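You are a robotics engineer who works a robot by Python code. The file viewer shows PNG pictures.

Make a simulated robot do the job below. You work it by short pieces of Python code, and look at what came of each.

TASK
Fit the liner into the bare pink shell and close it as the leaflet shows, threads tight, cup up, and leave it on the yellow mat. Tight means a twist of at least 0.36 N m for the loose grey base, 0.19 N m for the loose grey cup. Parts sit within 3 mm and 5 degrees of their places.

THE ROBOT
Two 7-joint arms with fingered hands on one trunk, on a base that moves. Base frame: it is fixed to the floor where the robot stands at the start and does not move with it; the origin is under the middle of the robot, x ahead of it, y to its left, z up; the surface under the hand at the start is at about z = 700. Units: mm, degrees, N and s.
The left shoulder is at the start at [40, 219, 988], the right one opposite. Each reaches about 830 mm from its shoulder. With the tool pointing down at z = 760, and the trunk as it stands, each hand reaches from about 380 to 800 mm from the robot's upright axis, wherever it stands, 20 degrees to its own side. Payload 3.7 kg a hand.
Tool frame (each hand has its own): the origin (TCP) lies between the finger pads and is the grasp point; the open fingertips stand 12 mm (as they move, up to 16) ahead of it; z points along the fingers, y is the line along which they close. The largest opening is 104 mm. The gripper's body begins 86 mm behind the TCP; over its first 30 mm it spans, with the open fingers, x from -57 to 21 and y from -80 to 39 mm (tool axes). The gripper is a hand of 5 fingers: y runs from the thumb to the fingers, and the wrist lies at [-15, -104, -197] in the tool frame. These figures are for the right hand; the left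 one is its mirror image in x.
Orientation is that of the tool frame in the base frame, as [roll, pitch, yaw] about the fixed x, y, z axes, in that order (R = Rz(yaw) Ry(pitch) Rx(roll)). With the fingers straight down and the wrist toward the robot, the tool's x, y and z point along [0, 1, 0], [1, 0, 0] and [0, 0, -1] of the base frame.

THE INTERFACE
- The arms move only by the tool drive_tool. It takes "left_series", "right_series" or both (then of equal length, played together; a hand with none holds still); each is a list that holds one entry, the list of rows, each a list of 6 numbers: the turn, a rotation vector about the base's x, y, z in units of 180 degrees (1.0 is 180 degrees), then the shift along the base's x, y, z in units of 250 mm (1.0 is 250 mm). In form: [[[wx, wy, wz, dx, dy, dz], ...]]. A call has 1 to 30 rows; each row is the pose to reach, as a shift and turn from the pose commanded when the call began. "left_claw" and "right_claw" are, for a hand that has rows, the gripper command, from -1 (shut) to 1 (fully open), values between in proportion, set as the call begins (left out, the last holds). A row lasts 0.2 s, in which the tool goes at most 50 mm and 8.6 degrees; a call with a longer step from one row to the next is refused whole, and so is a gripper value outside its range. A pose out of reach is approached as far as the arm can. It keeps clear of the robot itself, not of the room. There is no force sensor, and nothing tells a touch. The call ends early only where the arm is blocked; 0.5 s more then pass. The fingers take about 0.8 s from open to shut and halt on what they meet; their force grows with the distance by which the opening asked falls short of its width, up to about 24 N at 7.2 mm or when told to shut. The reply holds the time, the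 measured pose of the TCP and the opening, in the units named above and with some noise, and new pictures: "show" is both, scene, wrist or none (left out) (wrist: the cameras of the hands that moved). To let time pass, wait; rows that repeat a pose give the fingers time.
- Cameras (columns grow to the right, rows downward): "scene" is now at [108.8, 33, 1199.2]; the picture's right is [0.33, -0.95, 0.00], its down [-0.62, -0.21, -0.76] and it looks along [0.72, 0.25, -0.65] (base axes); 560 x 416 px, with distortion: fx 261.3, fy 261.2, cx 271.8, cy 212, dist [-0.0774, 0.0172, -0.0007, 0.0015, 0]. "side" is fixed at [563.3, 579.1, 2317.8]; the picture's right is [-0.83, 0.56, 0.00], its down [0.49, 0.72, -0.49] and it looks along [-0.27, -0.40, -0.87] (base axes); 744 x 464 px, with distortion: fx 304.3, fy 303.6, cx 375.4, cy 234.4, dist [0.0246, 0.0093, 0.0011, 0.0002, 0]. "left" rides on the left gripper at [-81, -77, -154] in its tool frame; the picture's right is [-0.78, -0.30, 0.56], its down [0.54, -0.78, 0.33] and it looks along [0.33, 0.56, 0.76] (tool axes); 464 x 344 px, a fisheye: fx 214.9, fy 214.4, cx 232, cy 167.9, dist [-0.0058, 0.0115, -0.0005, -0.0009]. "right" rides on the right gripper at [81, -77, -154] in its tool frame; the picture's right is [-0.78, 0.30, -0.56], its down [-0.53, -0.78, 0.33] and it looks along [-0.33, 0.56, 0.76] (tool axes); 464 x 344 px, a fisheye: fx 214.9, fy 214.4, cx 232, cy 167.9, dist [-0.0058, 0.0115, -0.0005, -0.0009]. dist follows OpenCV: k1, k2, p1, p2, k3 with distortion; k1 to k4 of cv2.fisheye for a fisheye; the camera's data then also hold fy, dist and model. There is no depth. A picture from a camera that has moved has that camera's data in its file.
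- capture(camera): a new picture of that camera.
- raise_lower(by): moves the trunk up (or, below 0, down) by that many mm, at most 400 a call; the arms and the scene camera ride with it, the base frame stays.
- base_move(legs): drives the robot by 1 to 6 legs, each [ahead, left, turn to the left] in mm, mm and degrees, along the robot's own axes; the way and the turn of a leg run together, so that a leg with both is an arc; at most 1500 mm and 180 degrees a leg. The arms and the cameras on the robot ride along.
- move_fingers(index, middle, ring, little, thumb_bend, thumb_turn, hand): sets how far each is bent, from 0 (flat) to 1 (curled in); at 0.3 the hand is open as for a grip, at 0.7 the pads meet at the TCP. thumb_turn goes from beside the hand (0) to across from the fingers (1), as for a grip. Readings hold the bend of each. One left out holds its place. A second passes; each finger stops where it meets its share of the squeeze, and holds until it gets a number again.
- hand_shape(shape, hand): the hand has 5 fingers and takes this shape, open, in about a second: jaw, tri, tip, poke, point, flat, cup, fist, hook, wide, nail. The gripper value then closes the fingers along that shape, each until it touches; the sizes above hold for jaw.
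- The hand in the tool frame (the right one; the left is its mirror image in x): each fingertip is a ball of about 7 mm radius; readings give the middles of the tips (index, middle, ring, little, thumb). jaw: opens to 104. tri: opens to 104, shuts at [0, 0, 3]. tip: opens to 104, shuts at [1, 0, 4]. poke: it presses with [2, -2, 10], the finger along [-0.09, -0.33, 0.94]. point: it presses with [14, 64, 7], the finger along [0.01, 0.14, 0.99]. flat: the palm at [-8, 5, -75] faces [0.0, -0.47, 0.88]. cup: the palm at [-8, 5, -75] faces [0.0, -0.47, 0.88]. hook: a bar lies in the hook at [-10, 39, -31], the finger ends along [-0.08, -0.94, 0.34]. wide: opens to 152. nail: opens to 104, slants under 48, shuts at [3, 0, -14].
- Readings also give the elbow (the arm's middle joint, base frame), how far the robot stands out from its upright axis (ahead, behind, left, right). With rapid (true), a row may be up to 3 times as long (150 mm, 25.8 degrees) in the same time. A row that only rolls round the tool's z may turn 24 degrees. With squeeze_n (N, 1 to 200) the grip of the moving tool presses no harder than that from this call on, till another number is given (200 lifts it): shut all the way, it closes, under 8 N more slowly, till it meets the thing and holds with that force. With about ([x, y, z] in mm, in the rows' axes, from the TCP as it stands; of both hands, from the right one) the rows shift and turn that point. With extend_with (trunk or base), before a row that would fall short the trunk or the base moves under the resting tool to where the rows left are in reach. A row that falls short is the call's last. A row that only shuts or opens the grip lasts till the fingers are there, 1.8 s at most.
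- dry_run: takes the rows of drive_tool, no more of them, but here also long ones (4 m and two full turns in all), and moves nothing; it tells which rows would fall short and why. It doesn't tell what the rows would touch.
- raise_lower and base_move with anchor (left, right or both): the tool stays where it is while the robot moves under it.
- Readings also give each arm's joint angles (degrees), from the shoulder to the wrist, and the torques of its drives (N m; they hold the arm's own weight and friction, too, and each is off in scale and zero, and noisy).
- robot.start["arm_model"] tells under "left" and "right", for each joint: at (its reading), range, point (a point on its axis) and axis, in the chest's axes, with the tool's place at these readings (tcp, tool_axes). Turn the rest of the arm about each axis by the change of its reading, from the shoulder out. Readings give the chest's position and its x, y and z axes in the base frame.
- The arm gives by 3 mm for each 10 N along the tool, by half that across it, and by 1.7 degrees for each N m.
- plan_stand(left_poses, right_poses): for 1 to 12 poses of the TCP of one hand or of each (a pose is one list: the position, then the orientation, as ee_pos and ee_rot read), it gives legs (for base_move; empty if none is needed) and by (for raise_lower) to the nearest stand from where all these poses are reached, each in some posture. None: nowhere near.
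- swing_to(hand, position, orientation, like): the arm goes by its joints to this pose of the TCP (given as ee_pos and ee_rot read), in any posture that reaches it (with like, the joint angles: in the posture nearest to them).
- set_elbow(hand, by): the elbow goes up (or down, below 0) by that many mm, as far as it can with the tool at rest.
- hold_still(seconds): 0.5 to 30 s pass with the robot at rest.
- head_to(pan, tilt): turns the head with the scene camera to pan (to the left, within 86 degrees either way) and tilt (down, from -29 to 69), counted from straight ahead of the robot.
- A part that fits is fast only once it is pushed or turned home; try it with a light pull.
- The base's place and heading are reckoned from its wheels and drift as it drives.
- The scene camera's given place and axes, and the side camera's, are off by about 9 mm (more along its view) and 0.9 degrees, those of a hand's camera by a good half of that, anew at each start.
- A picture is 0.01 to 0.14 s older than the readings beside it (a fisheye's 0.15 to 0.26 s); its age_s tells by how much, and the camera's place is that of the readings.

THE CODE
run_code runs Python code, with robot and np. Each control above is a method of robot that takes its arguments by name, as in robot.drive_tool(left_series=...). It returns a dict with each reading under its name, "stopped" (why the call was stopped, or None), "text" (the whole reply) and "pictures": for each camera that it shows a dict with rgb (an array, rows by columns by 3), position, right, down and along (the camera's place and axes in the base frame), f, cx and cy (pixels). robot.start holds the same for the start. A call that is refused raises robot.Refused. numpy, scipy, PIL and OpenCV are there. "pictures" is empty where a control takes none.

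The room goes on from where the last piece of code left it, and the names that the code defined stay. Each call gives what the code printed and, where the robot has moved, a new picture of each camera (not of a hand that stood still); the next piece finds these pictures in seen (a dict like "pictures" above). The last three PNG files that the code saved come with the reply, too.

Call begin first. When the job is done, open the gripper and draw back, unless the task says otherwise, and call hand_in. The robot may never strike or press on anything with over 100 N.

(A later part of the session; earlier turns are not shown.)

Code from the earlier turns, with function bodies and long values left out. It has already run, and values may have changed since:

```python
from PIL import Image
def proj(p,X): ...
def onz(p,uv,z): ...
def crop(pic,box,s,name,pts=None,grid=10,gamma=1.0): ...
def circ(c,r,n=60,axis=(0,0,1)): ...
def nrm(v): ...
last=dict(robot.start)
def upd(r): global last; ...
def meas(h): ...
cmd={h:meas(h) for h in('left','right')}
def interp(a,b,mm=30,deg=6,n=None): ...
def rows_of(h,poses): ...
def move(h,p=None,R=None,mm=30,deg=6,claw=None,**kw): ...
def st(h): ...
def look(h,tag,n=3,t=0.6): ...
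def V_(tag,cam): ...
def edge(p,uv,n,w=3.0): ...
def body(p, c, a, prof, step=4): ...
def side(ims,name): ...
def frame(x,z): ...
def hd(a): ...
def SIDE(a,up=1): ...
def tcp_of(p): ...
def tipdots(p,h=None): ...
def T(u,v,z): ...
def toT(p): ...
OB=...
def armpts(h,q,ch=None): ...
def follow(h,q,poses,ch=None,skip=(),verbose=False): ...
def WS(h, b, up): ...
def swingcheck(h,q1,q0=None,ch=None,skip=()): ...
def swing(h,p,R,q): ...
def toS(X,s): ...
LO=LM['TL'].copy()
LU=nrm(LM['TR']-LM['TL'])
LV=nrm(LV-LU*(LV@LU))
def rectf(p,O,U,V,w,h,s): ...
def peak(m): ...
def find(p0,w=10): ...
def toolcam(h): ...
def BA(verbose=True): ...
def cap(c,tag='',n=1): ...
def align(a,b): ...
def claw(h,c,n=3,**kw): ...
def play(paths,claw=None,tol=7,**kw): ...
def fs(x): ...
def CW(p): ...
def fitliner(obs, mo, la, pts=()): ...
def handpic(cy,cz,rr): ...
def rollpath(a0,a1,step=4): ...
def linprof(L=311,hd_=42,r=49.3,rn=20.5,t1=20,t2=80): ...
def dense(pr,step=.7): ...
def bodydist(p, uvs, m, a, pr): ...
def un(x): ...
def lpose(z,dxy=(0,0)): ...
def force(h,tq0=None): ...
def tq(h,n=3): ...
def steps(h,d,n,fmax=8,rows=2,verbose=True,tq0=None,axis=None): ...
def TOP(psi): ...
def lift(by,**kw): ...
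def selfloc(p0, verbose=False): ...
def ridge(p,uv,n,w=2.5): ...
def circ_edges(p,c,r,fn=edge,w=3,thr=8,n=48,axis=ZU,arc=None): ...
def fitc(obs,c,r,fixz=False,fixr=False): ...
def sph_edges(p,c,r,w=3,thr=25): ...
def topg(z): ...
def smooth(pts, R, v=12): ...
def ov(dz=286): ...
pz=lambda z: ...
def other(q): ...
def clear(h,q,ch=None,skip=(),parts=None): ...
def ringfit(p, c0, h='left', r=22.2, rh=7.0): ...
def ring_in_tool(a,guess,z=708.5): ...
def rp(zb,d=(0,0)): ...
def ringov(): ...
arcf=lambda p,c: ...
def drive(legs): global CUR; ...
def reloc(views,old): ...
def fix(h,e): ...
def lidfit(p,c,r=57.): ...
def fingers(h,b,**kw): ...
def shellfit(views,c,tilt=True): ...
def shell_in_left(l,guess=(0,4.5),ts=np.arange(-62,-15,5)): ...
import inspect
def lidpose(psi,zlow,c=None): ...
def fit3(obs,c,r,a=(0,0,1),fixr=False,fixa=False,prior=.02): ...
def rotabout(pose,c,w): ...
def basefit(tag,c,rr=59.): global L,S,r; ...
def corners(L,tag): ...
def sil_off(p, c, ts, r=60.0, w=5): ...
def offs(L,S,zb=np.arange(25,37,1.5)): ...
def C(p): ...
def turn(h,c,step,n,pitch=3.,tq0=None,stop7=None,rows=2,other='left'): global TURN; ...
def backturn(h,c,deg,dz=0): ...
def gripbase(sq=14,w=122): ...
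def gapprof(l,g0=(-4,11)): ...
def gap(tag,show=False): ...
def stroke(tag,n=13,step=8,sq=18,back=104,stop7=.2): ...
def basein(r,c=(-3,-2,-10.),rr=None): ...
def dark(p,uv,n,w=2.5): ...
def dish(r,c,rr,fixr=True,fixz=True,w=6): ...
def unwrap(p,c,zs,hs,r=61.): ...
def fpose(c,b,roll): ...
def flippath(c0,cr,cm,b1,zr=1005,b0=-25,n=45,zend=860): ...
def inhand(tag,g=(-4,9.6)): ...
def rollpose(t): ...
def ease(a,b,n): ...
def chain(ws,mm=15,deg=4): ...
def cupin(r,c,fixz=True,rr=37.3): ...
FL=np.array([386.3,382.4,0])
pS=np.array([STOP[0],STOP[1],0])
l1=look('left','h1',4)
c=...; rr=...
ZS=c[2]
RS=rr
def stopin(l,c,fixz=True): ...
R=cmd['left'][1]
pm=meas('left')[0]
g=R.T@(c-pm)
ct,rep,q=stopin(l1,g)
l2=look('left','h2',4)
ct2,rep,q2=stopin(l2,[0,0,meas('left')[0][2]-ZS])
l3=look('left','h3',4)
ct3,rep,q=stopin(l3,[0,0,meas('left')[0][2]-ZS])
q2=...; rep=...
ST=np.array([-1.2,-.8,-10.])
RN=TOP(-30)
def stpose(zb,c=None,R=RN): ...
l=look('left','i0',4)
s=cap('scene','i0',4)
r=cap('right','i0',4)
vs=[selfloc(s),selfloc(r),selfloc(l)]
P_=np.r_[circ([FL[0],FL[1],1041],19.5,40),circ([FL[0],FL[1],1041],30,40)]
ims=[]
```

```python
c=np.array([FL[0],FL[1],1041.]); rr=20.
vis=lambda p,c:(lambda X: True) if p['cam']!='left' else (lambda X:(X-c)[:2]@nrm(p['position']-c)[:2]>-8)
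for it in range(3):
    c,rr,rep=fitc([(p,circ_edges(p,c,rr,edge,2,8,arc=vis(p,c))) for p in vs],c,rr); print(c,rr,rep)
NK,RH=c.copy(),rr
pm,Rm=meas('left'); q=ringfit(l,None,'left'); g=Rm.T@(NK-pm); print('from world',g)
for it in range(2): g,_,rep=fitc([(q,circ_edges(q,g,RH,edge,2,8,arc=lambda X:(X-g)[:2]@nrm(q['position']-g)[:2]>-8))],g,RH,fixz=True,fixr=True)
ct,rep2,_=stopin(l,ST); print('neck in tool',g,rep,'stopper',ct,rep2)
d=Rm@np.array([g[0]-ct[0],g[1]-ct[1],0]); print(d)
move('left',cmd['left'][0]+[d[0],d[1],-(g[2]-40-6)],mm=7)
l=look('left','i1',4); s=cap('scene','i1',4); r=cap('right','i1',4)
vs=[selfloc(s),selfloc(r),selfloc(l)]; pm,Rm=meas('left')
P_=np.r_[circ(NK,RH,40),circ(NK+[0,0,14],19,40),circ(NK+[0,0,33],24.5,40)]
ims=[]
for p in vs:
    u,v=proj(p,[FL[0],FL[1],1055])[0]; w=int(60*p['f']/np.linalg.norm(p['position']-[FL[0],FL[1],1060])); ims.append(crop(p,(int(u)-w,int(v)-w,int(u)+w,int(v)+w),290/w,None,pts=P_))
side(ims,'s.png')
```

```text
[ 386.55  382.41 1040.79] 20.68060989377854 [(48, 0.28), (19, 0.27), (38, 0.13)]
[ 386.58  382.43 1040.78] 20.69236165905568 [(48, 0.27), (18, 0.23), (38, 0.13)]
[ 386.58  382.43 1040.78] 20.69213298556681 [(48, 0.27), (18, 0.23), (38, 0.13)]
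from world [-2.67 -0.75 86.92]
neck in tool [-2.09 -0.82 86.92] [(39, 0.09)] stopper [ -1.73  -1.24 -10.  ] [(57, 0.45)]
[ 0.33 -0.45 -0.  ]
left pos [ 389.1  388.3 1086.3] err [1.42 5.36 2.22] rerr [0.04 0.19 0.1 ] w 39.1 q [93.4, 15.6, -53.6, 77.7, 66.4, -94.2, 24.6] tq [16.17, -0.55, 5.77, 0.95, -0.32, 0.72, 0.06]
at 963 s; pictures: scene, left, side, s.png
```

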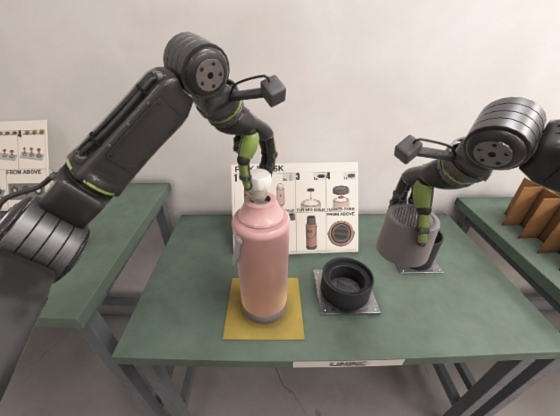

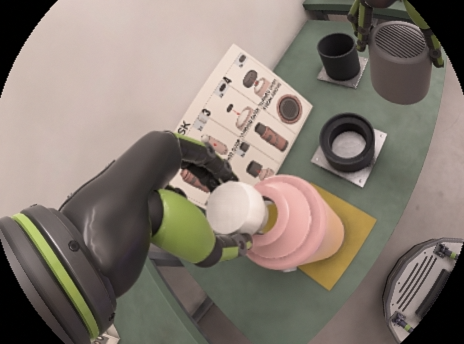

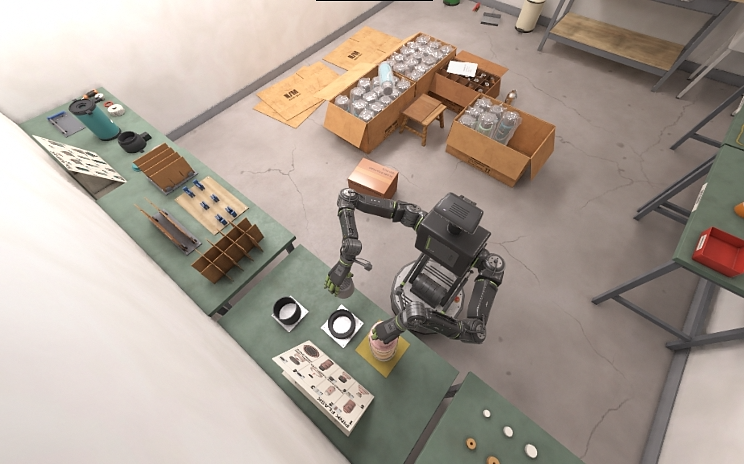

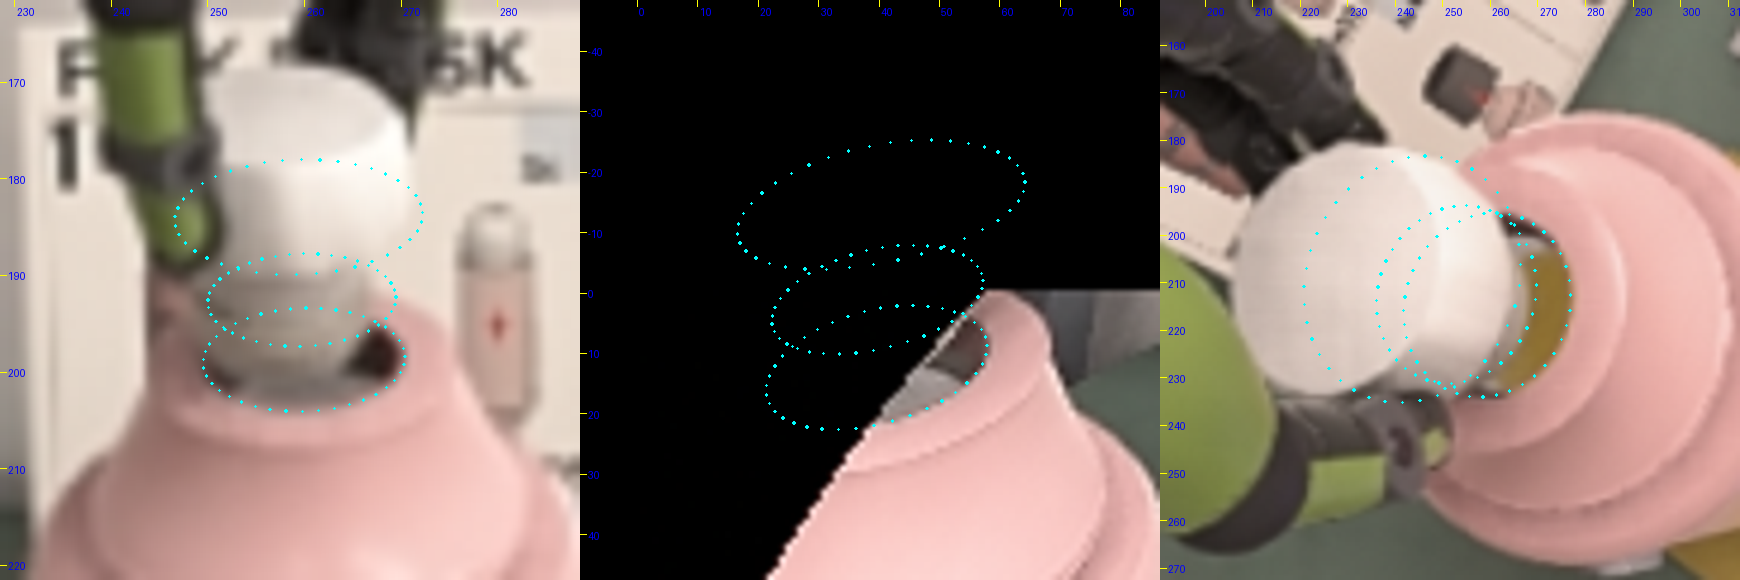

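```python
move('right',cmd['right'][0]+[0,0,100]+T(0,40,0),TOP(15),mm=15); st('right')
def neckin(l,g):
    q=ringfit(l,None,'left'); g=np.array(g,float)
    for it in range(3): g,_,rep=fitc([(q,circ_edges(q,g,RH,edge,3 if it==0 else 2,8,72,arc=lambda X:(X-g)[:2]@nrm(q['position']-g)[:2]>6))],g,RH,fixz=True,fixr=True)
    return g,rep,q
l=look('left','i2',4); pm,Rm=meas('left'); g,rep,q=neckin(l,Rm.T@(NK-pm)); print(Rm.T@(NK-pm),g,rep)
d=Rm@np.array([g[0]+1.5,g[1]+1,0]); print(d); move('left',cmd['left'][0]+[d[0],d[1],0],mm=1.5)
def stview(tag):
    global vs
    l=look('left',tag,4); s=cap('scene',tag,4); r=cap('right',tag,4); vs=[selfloc(s),selfloc(r),selfloc(l)]; pm,Rm=meas('left'); zb=pm[2]-40-NK[2]; print('bottom over neck',zb)
    P_=np.r_[circ(NK,RH,30),circ(NK+[0,0,zb+9],19,30),circ(NK+[0,0,zb+27],24.5,30),circ(NK+[0,0,zb+50],23.2,30)]
    ims=[]
    for p in vs:
        u,v=proj(p,NK+[0,0,zb+18])[0]; w=int(55*p['f']/np.linalg.norm(p['position']-NK)); ims.append(crop(p,(int(u)-w,int(v)-w,int(u)+w,int(v)+w),290/w,None,pts=P_))
    side(ims,'s.png'); return l
l=stview('i3'); pm,Rm=meas('left'); print(neckin(l,Rm.T@(NK-pm))[:2],stopin(l,ST)[:2])
```

```text
right pos [ 404.7  137.9 1122.1] err [-5.32 -2.14  2.1 ] rerr [-0.02  0.22  0.1 ] w 98.0 q [123.4, 50.3, -89.7, 95.3, 94.5, -82.2, 32.5] tq [12.91, -3.85, 5.81, -1.8, -0.51, 0.45, -0.02]
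left pos [ 389.1  388.2 1086.3] err [1.42 5.26 2.22] rerr [0.04 0.19 0.1 ] w 39.0 q [93.5, 15.5, -53.6, 77.7, 66.4, -94.3, 24.6] tq [16.11, 0.19, 5.82, 1.05, -0.32, 0.73, 0.03]
[-6.18 -1.01 45.52] [-4.78 -0.81 45.52] [(21, 0.06)]
[-0.54 -3.24 -0.  ]
left pos [ 388.3  383.3 1084.8] err [1.17 3.6  0.72] rerr [0.04 0.19 0.1 ] w 39.0 q [93.5, 15.2, -53.7, 78.1, 66.3, -94.4, 25.3] tq [16.1, 0.02, 5.73, 0.93, -0.32, 0.74, 0.04]
bottom over neck 4.015106913848513
(array([-0.39, -1.17, 44.02]), [(22, 0.1)]) (array([ -0.91,  -1.  , -10.  ]), [(57, 0.51)])
at 969 s; pictures: scene, right, left, side, s.png
```

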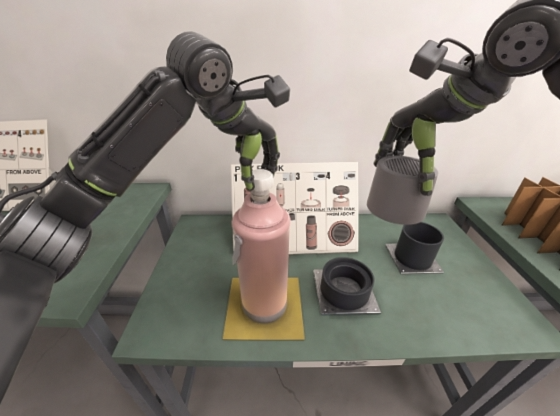

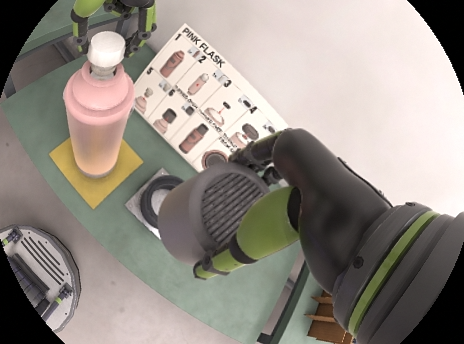

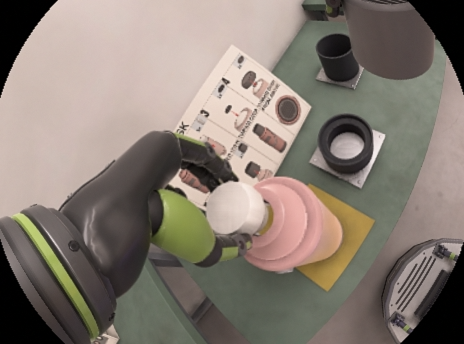

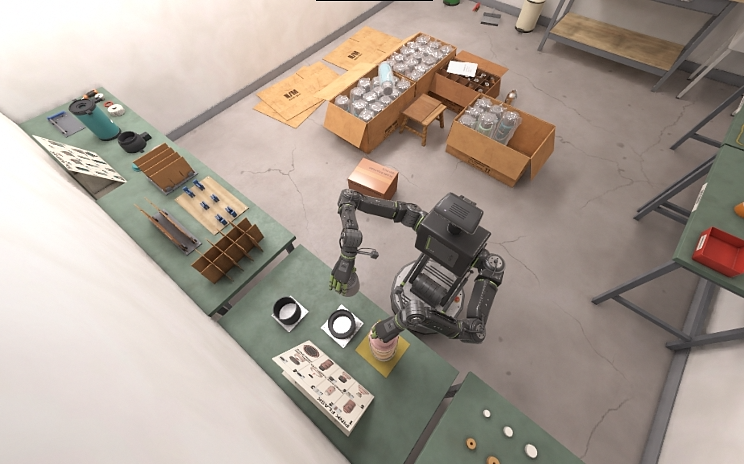

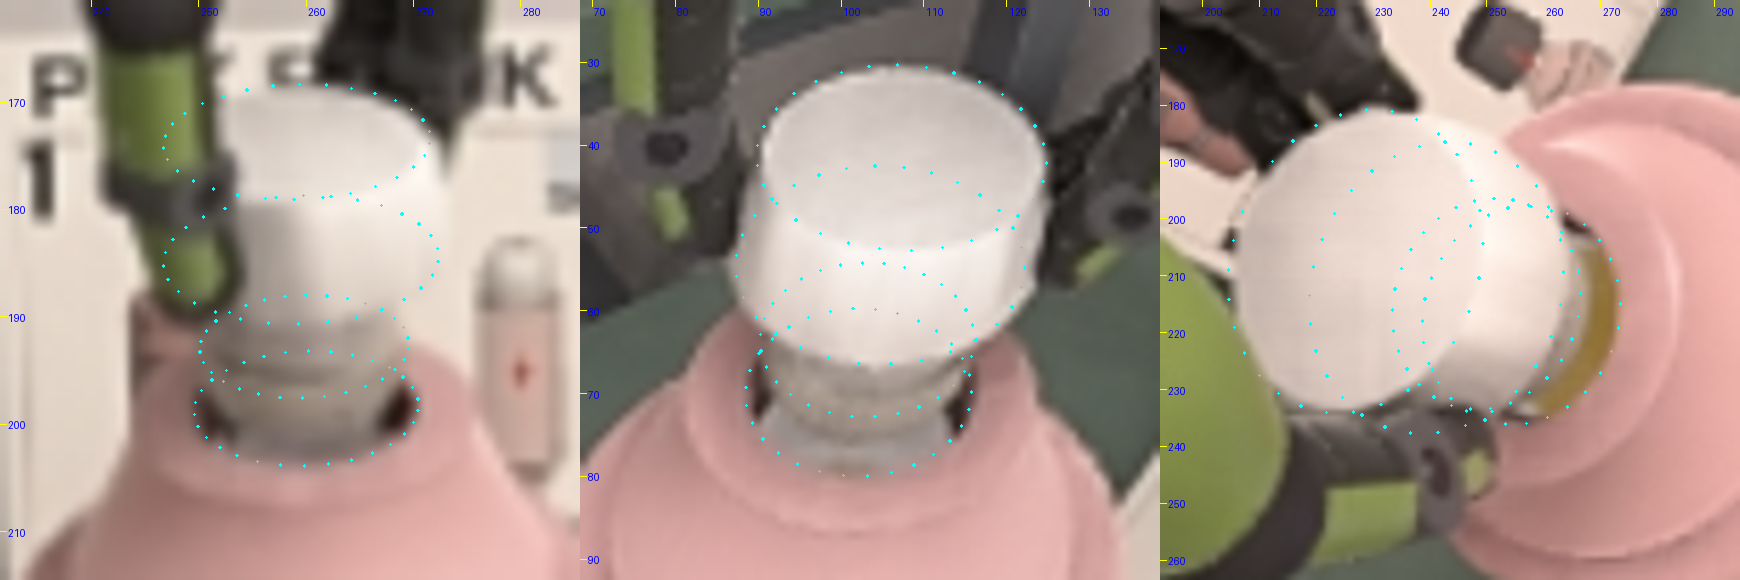

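```python
tqL0=tq('left',2)
hit=steps('left',[0,0,-2],18,fmax=9,tq0=tqL0); print(hit)
l=stview('i4'); print(stopin(l,ST)[:2],last['left_fingertips'])
```

```text
[ 387.1  379.7 1082.1] err [0.5 0.7 0.7] F [ 2.1 -0.6  1.2] M [ 0.13  0.49 -0.06] w 39.0
[ 387.1  379.7 1080.1] err [1.4 1.9 1.6] F [0.6 1.6 0.9] M [-0.26  0.29 -0.22] w 39.0
[ 387.1  379.7 1078.1] err [3.  2.6 0.5] F [ 2.2 -0.8  1.3] M [0.22 0.53 0.07] w 39.0
[ 387.1  379.7 1076.1] err [ 2.3  2.5 -0.3] F [ 2.  -0.5  1.7] M [ 0.18  0.62 -0.04] w 39.0
[ 387.1  379.7 1074.1] err [2.7 2.2 1.4] F [-2.4  0.6 -0.4] M [-0.14 -0.43  0.08] w 39.0
[ 387.1  379.7 1072.1] err [ 1.2  3.7 -0.2] F [ 1.7 -0.8  0.8] M [0.21 0.43 0.1 ] w 39.0
[ 387.1  379.7 1070.1] err [1.3 2.5 0.5] F [ 2.6 -0.8  1.5] M [ 0.19  0.62 -0.05] w 39.0
[ 387.1  379.7 1068.1] err [1.2 2.9 0. ] F [ 2.1 -0.5  1.5] M [ 0.16  0.59 -0.05] w 39.0
[ 387.1  379.7 1066.1] err [0.8 1.8 2.2] F [-1.5 -0.2 -0.1] M [ 0.02 -0.27  0.14] w 39.0
[ 387.1  379.7 1064.1] err [ 1.6  1.9 -0.5] F [ 0.8 -0.3  1.1] M [0.12 0.22 0.03] w 39.0
[ 387.1  379.7 1062.1] err [1.7 2.1 1. ] F [2.1 0.2 4.1] M [ 0.15  0.61 -0.05] w 39.4
[ 387.1  379.7 1060.1] err [1.5 2.9 3. ] F [-2.   1.2  4.4] M [-0.22 -0.45 -0.01] w 39.6
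[ 387.1  379.7 1058.1] err [1.6 2.9 4.7] F [1.8 0.2 9.4] M [ 0.12  0.6  -0.06] w 39.6
True
left pos [ 388.7  382.7 1062.8] err [1.57 3.   4.72] rerr [-0.04 -0.19  0.1 ] w 39.6 q [90.6, 16.1, -54.2, 80.7, 64.8, -92.8, 26.2] tq [12.04, -0.61, 3.12, 0.51, 0.02, 0.03, -0.04]
bottom over neck -17.984893086151487
(array([  0.54,  -0.55, -10.  ]), [(53, 0.35)]) [[-9.0, 27.8, 4.3], [8.5, 26.7, 4.4], [25.1, -4.3, -64.7], [37.4, -5.1, -71.6], [0.5, -30.0, 2.8]]
at 980 s; pictures: scene, left, side, s.png
```

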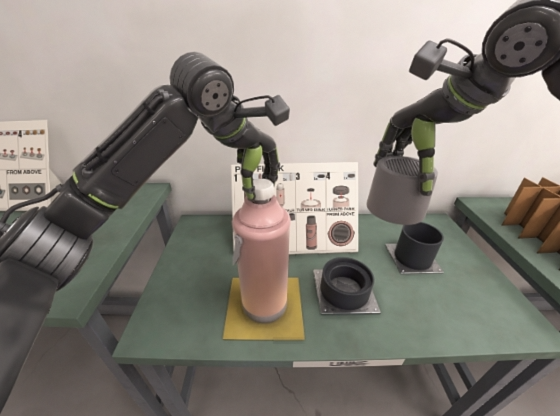

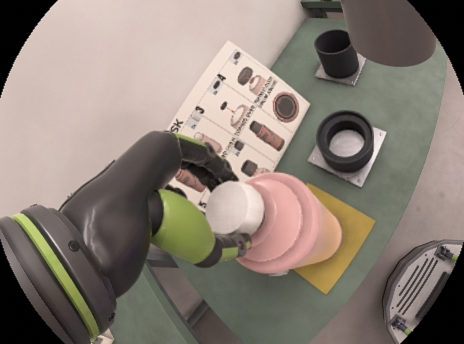

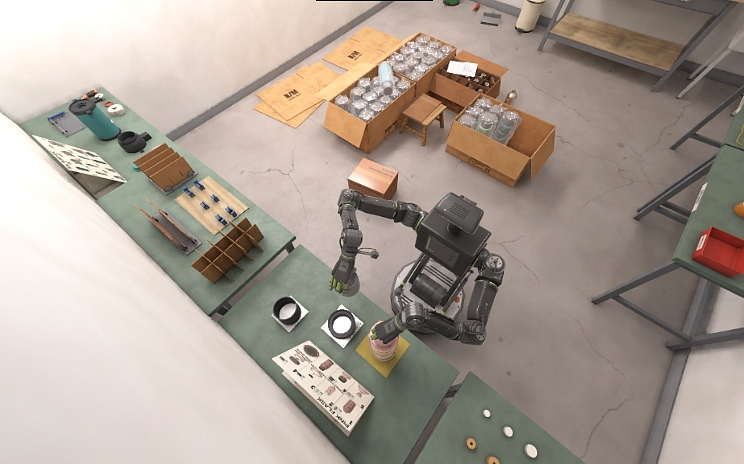

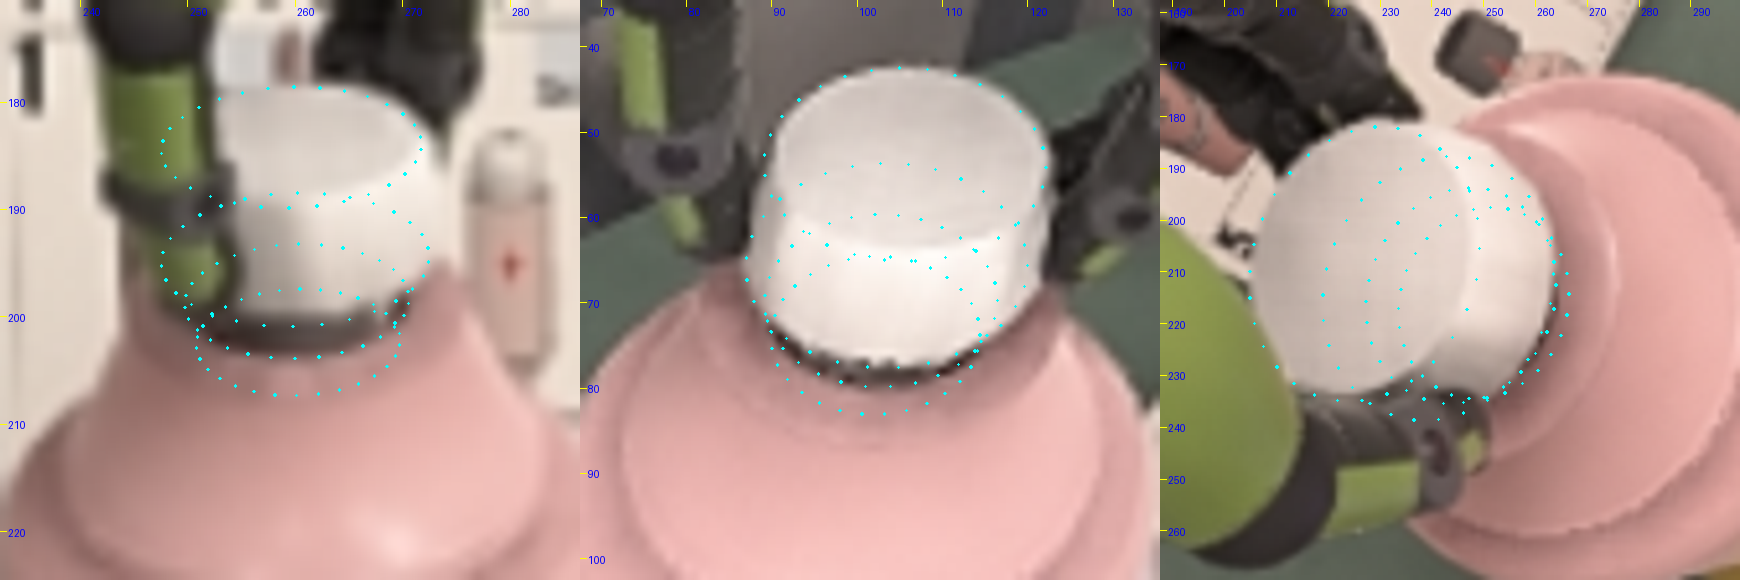

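```python
claw('left',-1,n=3,squeeze_n=200)
for i in range(16):
    hit=steps('left',[0,0,-1],1,fmax=24,tq0=tqL0); print('    z',meas('left')[0][2])
    if hit: break
l=stview('i5'); print(stopin(l,ST,fixz=False)[:2],last['left_fingertips'])
```

```text
left w 38.4 tips [[-7.8, 28.2, 4.5], [8.5, 26.7, 4.4], [25.1, -4.3, -64.7], [37.4, -5.1, -71.6], [-0.3, -29.3, 3.2]] bend [0.54, 0.55, 1.0, 1.0, 0.55, 1.0]
[ 387.1  379.7 1057.1] err [1.5 3.1 5.5] F [0.1 0.7 9.8] M [0.07 0.09 0.06] w 38.7
    z 1062.6
OFF left [1.57 2.6  6.52] 0.30000000000000676
[ 387.1  379.7 1056.1] err [1.6 2.6 6.5] F [-2.8  2.7  8.1] M [-0.34 -0.66 -0.05] w 38.7
    z 1062.6
OFF left [3.07 2.7  8.52] 0.3162277298936475
[ 387.1  379.7 1055.1] err [3.1 2.7 8.5] F [-3.4  2.8 10.2] M [-0.29 -0.48 -0.  ] w 38.7
    z 1063.6
OFF left [2.77 2.8  9.32] 0.3317413324360897
[ 387.1  379.7 1054.1] err [2.8 2.8 9.3] F [ 2.3  1.4 14. ] M [ 0.14  0.58 -0.08] w 38.6
    z 1063.4
OFF left [ 2.67  3.1  10.12] 0.3317413324360897
[ 387.1  379.7 1053.1] err [ 2.7  3.1 10.1] F [ 1.9  1.1 15.7] M [ 0.13  0.58 -0.05] w 38.6
    z 1063.2
OFF left [ 2.47  4.2  11.12] 0.4584096564296135
[ 387.1  379.7 1052.1] err [ 2.5  4.2 11.1] F [ 2.   1.2 17.1] M [ 0.11  0.52 -0.03] w 38.6
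    z 1063.2
OFF left [ 2.47  4.5  12.02] 0.4584096564296135
[ 387.1  379.7 1051.1] err [ 2.5  4.5 12. ] F [-0.2  2.1 15.7] M [-0.12 -0.11 -0.03] w 38.7
    z 1063.1
OFF left [ 2.27  3.9  12.92] 0.6165261830984272
[ 387.1  379.7 1050.1] err [ 2.3  3.9 12.9] F [-1.8  3.8 16.5] M [-0.42 -0.71  0.02] w 38.8
    z 1063.0
OFF left [ 2.37  3.8  13.82] 0.6165261830984272
synced
[ 389.5  383.5 1062.9] err [0. 0. 0.] F [-0.5  3.  19. ] M [-0.11 -0.19  0.05] w 38.8
    z 1062.9
[ 389.5  383.5 1061.9] err [0.  0.6 0.8] F [ 1.8  2.1 21.1] M [0.04 0.2  0.06] w 38.6
    z 1062.7
[ 389.5  383.5 1060.9] err [-1.6 -0.7  1.1] F [-0.3  3.7 21.8] M [-0.24 -0.32 -0.01] w 38.6
    z 1062.0
[ 389.5  383.5 1059.9] err [-2.  -0.9  2. ] F [ 1.5  3.6 23.8] M [-0.16 -0.24 -0.01] w 38.9
    z 1061.9
[ 389.5  383.5 1058.9] err [-1.9 -0.8  2.9] F [ 0.1  3.8 24.9] M [-0.17 -0.38  0.1 ] w 38.9
    z 1061.8
left pos [ 387.6  382.8 1061.8] err [-1.9 -0.7  2.9] rerr [-0.07 -0.29  0.  ] w 38.9 q [89.9, 16.4, -54.0, 81.3, 64.3, -92.1, 26.4] tq [2.95, -2.16, -2.96, 0.21, 1.45, -1.69, -0.14]
bottom over neck -18.984893086151487
(array([ 0.42,  0.16, -9.38]), [(46, 0.32)]) [[-8.1, 27.5, 2.6], [9.0, 26.2, 4.1], [25.1, -4.3, -64.7], [37.4, -5.1, -71.6], [1.5, -28.6, 3.0]]
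at 988 s; pictures: scene, side, s.png
```

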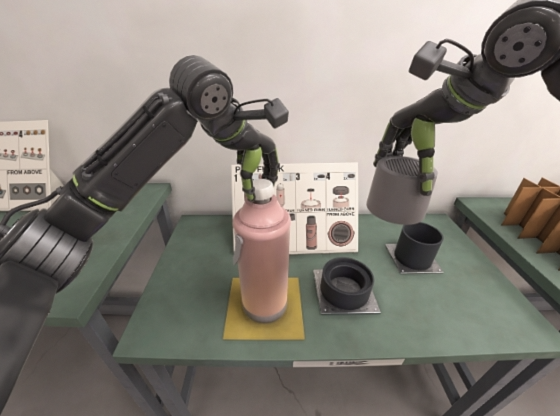

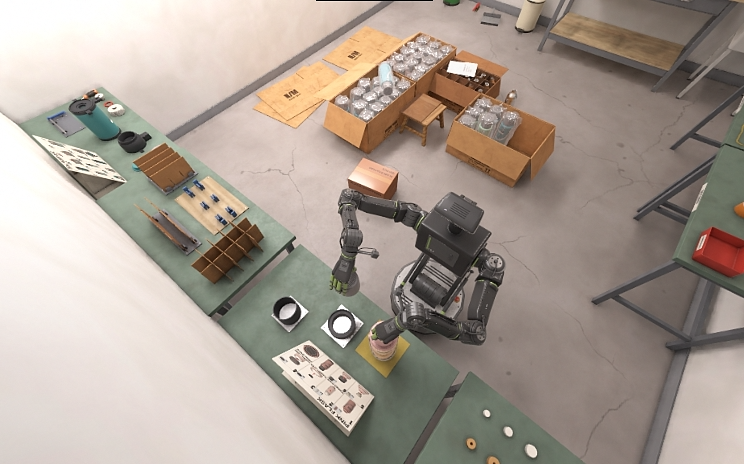

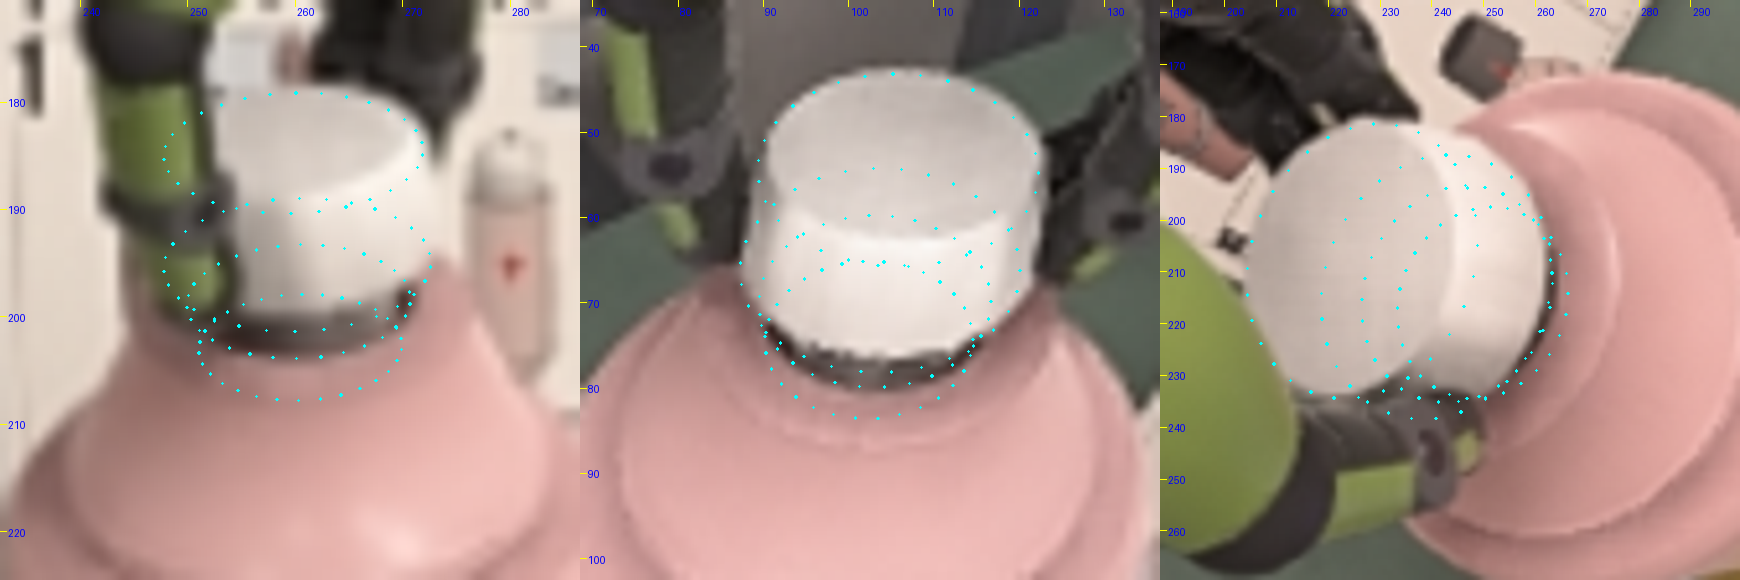

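```python
cmd['left']=(cmd['left'][0]-[2.37,3.8,13.82],RN); print(cmd['left'][0])
def play_soft(paths,claw=None,**kw):
    n=max(len(v) for v in paths.values()); paths={h:list(v)+[v[-1]]*(n-len(v)) for h,v in paths.items()}
    a={h+'_series':[rows_of(h,v)] for h,v in paths.items()}
    r=upd(robot.drive_tool(**a,**kw))
    for h,v in paths.items(): cmd[h]=v[-1]
    if r.get('stopped'): print('STOPPED',r['text'])
def soft(h,d,n=2,tq0=None):
    play_soft({h:interp(cmd[h],(cmd[h][0]+np.array(d,float),cmd[h][1]),n=n)}); F=force(h,tq0); p=meas(h)[0]
    print('z %.1f'%p[2],'err',(p-cmd[h][0]).round(1),'F',F[:3].round(1),'M',F[3:].round(2),'w',last[h+'_width']); return F
for i in range(4): soft('left',[0,0,3.5],2,tqL0)
l=stview('i6')
ims=[]
for p in [selfloc(V_('h1','left')),selfloc(V_('h3','left')),selfloc(V_('x1','right')) if False else selfloc(V_('q','right'))]:
    g=rectf(p,LO,LU,LV,420*3,300*3,1/3); ims.append(Image.fromarray(g.clip(0,255).astype(np.uint8)))
ims[2].save('lf.png'); side([im.crop((0,400,700,900)) for im in ims[:2]],'lf2.png')
```

```text
[ 387.13  379.7  1045.08]
z 1062.0 err [ 0.7  3.1 13.4] F [-1.3  3.9 19.3] M [-0.41 -0.76  0.06] w 38.9
z 1062.4 err [ 0.8  2.7 10.3] F [-0.6  3.4 15.6] M [-0.36 -0.38 -0.02] w 38.9
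z 1063.4 err [3.2 2.1 7.8] F [-2.2  2.8  9.8] M [-0.29 -0.6   0.01] w 39.1
z 1063.7 err [3.3 2.3 4.6] F [2.  0.2 8. ] M [ 0.16  0.6  -0.03] w 38.8
left pos [ 390.4  382.  1063.7] err [3.27 2.3  4.62] rerr [-0.04 -0.19  0.1 ] w 38.7 q [90.5, 16.0, -54.0, 80.7, 64.7, -92.9, 26.1] tq [12.55, -0.48, 3.59, 0.74, -0.01, 0.15, -0.02]
bottom over neck -17.084893086151396
at 992 s; pictures: scene, side, s.png, lf.png, lf2.png
```

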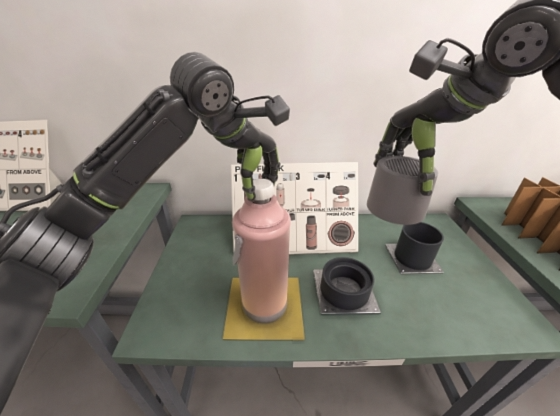

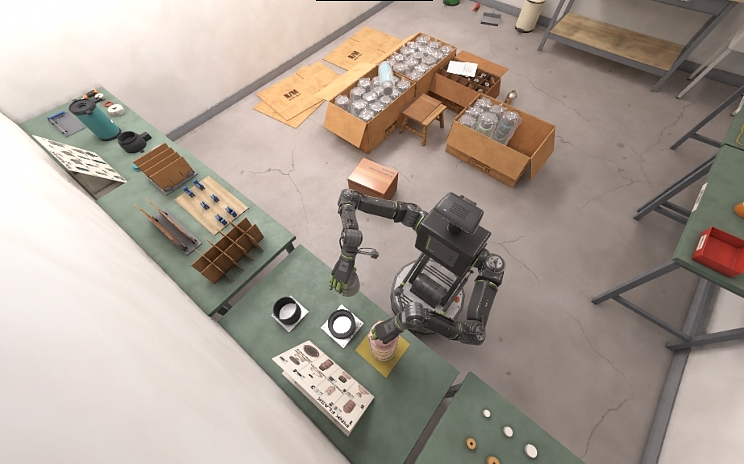

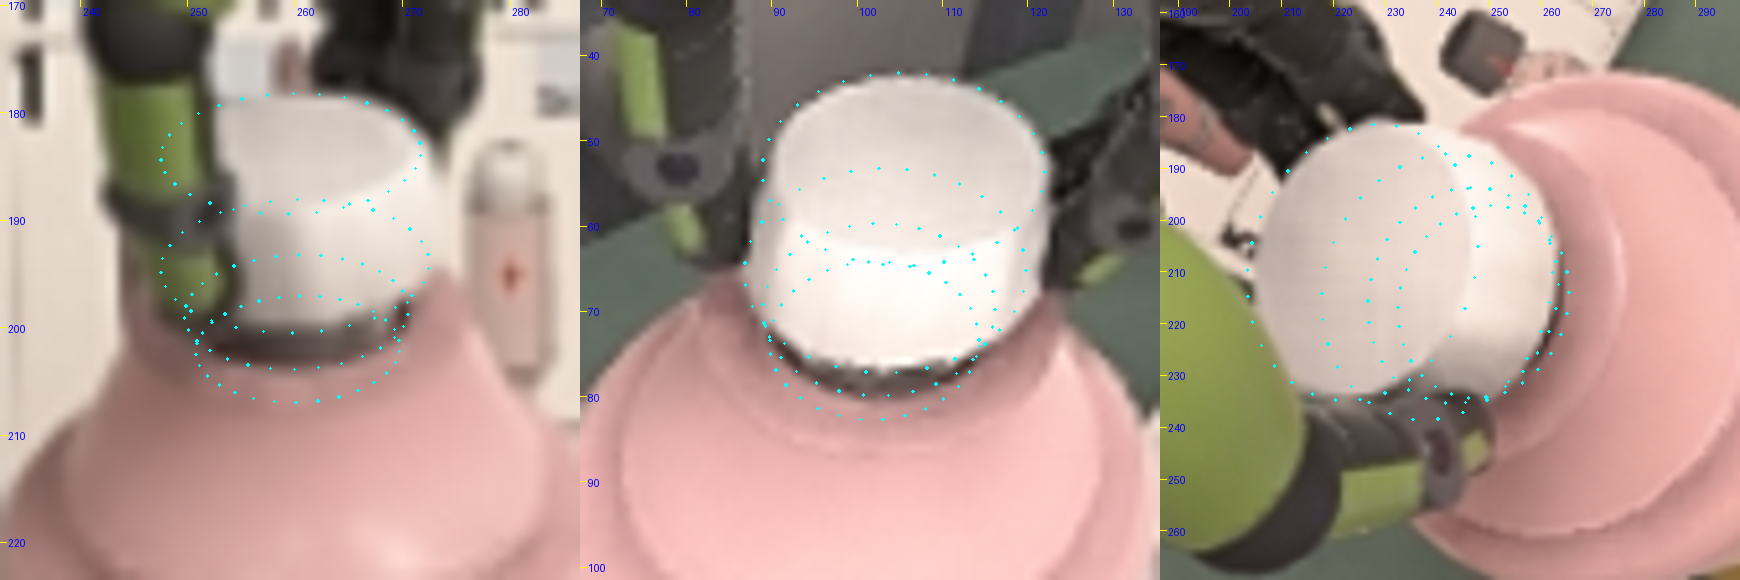

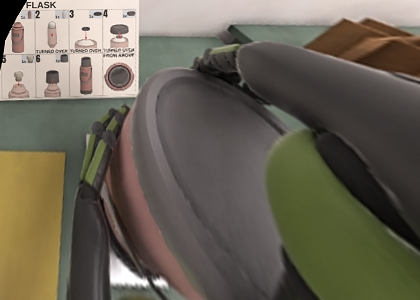

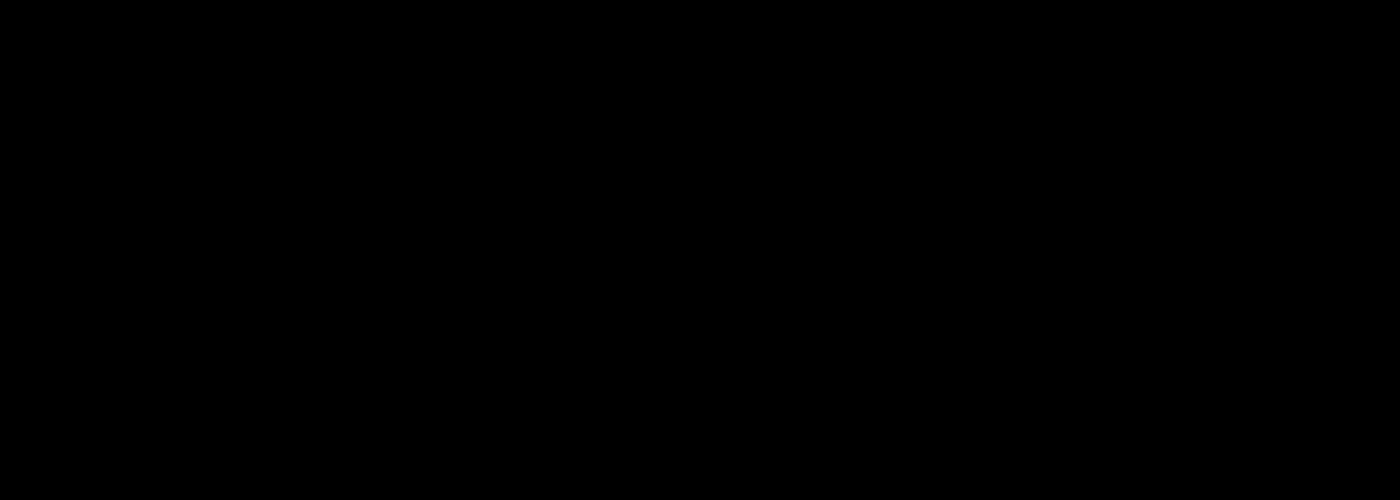

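```python
def leaf(p,u0=0,v0=140,w=215,h=150,s=4): return rectf(p,LO+u0*LU+v0*LV,LU,LV,w,h,s)
ims=[leaf(selfloc(V_(t,c))) for t,c in[('h1','left'),('h0','left'),('q','right'),('h3','left')]]
W=np.vstack([np.hstack(ims[:2]),np.hstack(ims[2:])]); Image.fromarray(W.clip(0,255).astype(np.uint8)).save('lf.png')
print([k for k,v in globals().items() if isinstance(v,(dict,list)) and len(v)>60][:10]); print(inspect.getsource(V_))
```

```text
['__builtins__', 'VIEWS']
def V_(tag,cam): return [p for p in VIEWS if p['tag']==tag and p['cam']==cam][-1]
at 992 s; pictures: lf.png
```

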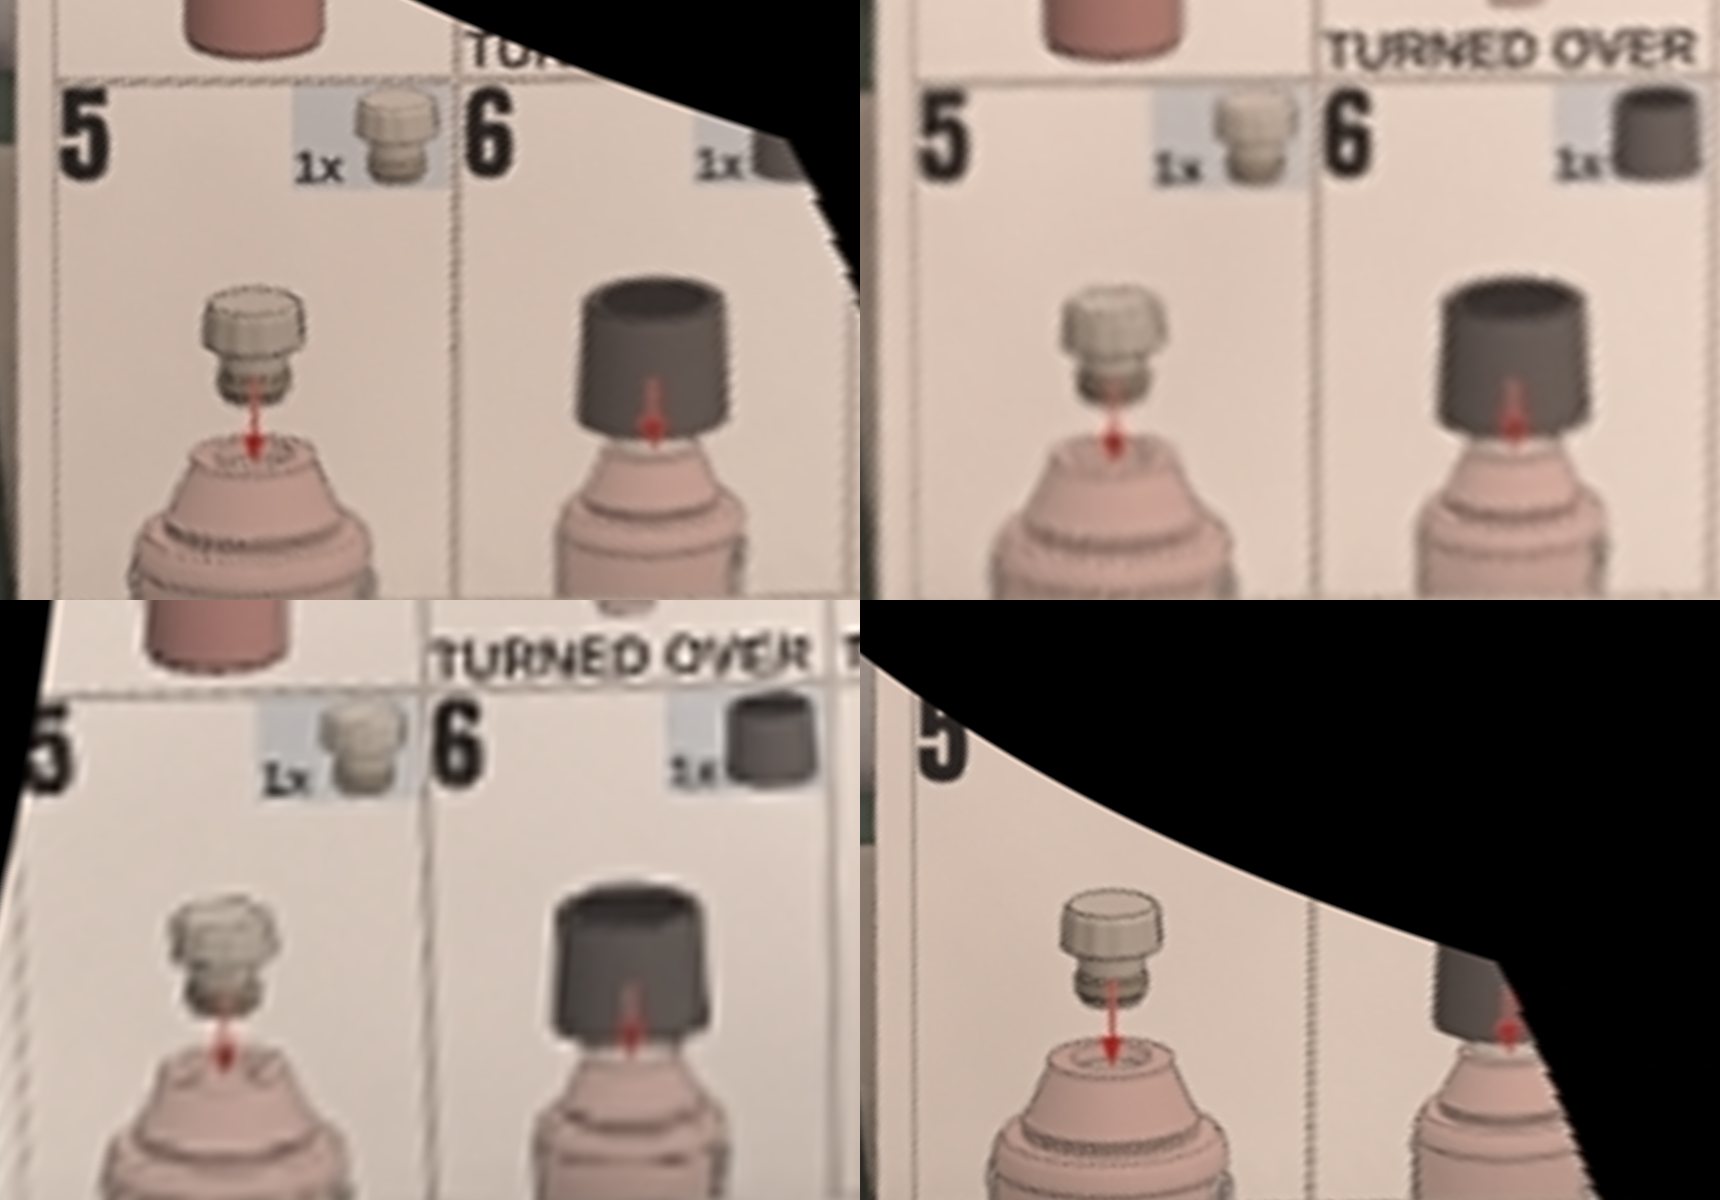

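```python
for i in range(6): 
    F=soft('left',[0,0,1.5],2,tqL0)
    if F[2]<-4.5: break
l=stview('i7'); print(stopin(l,ST,fixz=False)[:2],last['left_fingertips'])
```

```text
z 1063.1 err [1.9 3.6 2.5] F [-2.   1.1  2. ] M [-0.3  -0.6   0.04] w 38.7
z 1063.2 err [2.  3.5 1.1] F [-2.   1.1  0.4] M [-0.3  -0.62  0.03] w 38.7
z 1063.4 err [ 2.2  3.3 -0.2] F [0.1 0.6 0.7] M [-0.19 -0.04 -0.09] w 38.7
z 1065.7 err [2.  2.2 0.6] F [-1.4  0.8 -1.5] M [-0.23 -0.53  0.02] w 38.6
z 1067.5 err [2.5 2.8 0.9] F [ 0.2 -0.5 -0.6] M [ 0.05 -0.1   0.1 ] w 38.6
z 1067.7 err [ 1.1  2.6 -0.4] F [ 2.3 -1.   1.2] M [0.29 0.52 0.02] w 38.6
left pos [ 388.3  382.4 1067.6] err [ 1.17  2.7  -0.48] rerr [0.02 0.1  0.2 ] w 38.6 q [91.2, 15.7, -53.8, 80.0, 65.0, -93.6, 25.9] tq [16.02, -0.32, 5.89, 1.01, -0.33, 0.72, 0.03]
bottom over neck -13.184893086151533
(array([ 2.76,  1.21, -5.28]), [(57, 0.28)]) [[-8.3, 27.6, 3.8], [9.0, 26.2, 4.1], [25.1, -4.3, -64.7], [37.4, -5.1, -71.6], [0.0, -30.1, 2.7]]
at 996 s; pictures: scene, left, side, s.png
```

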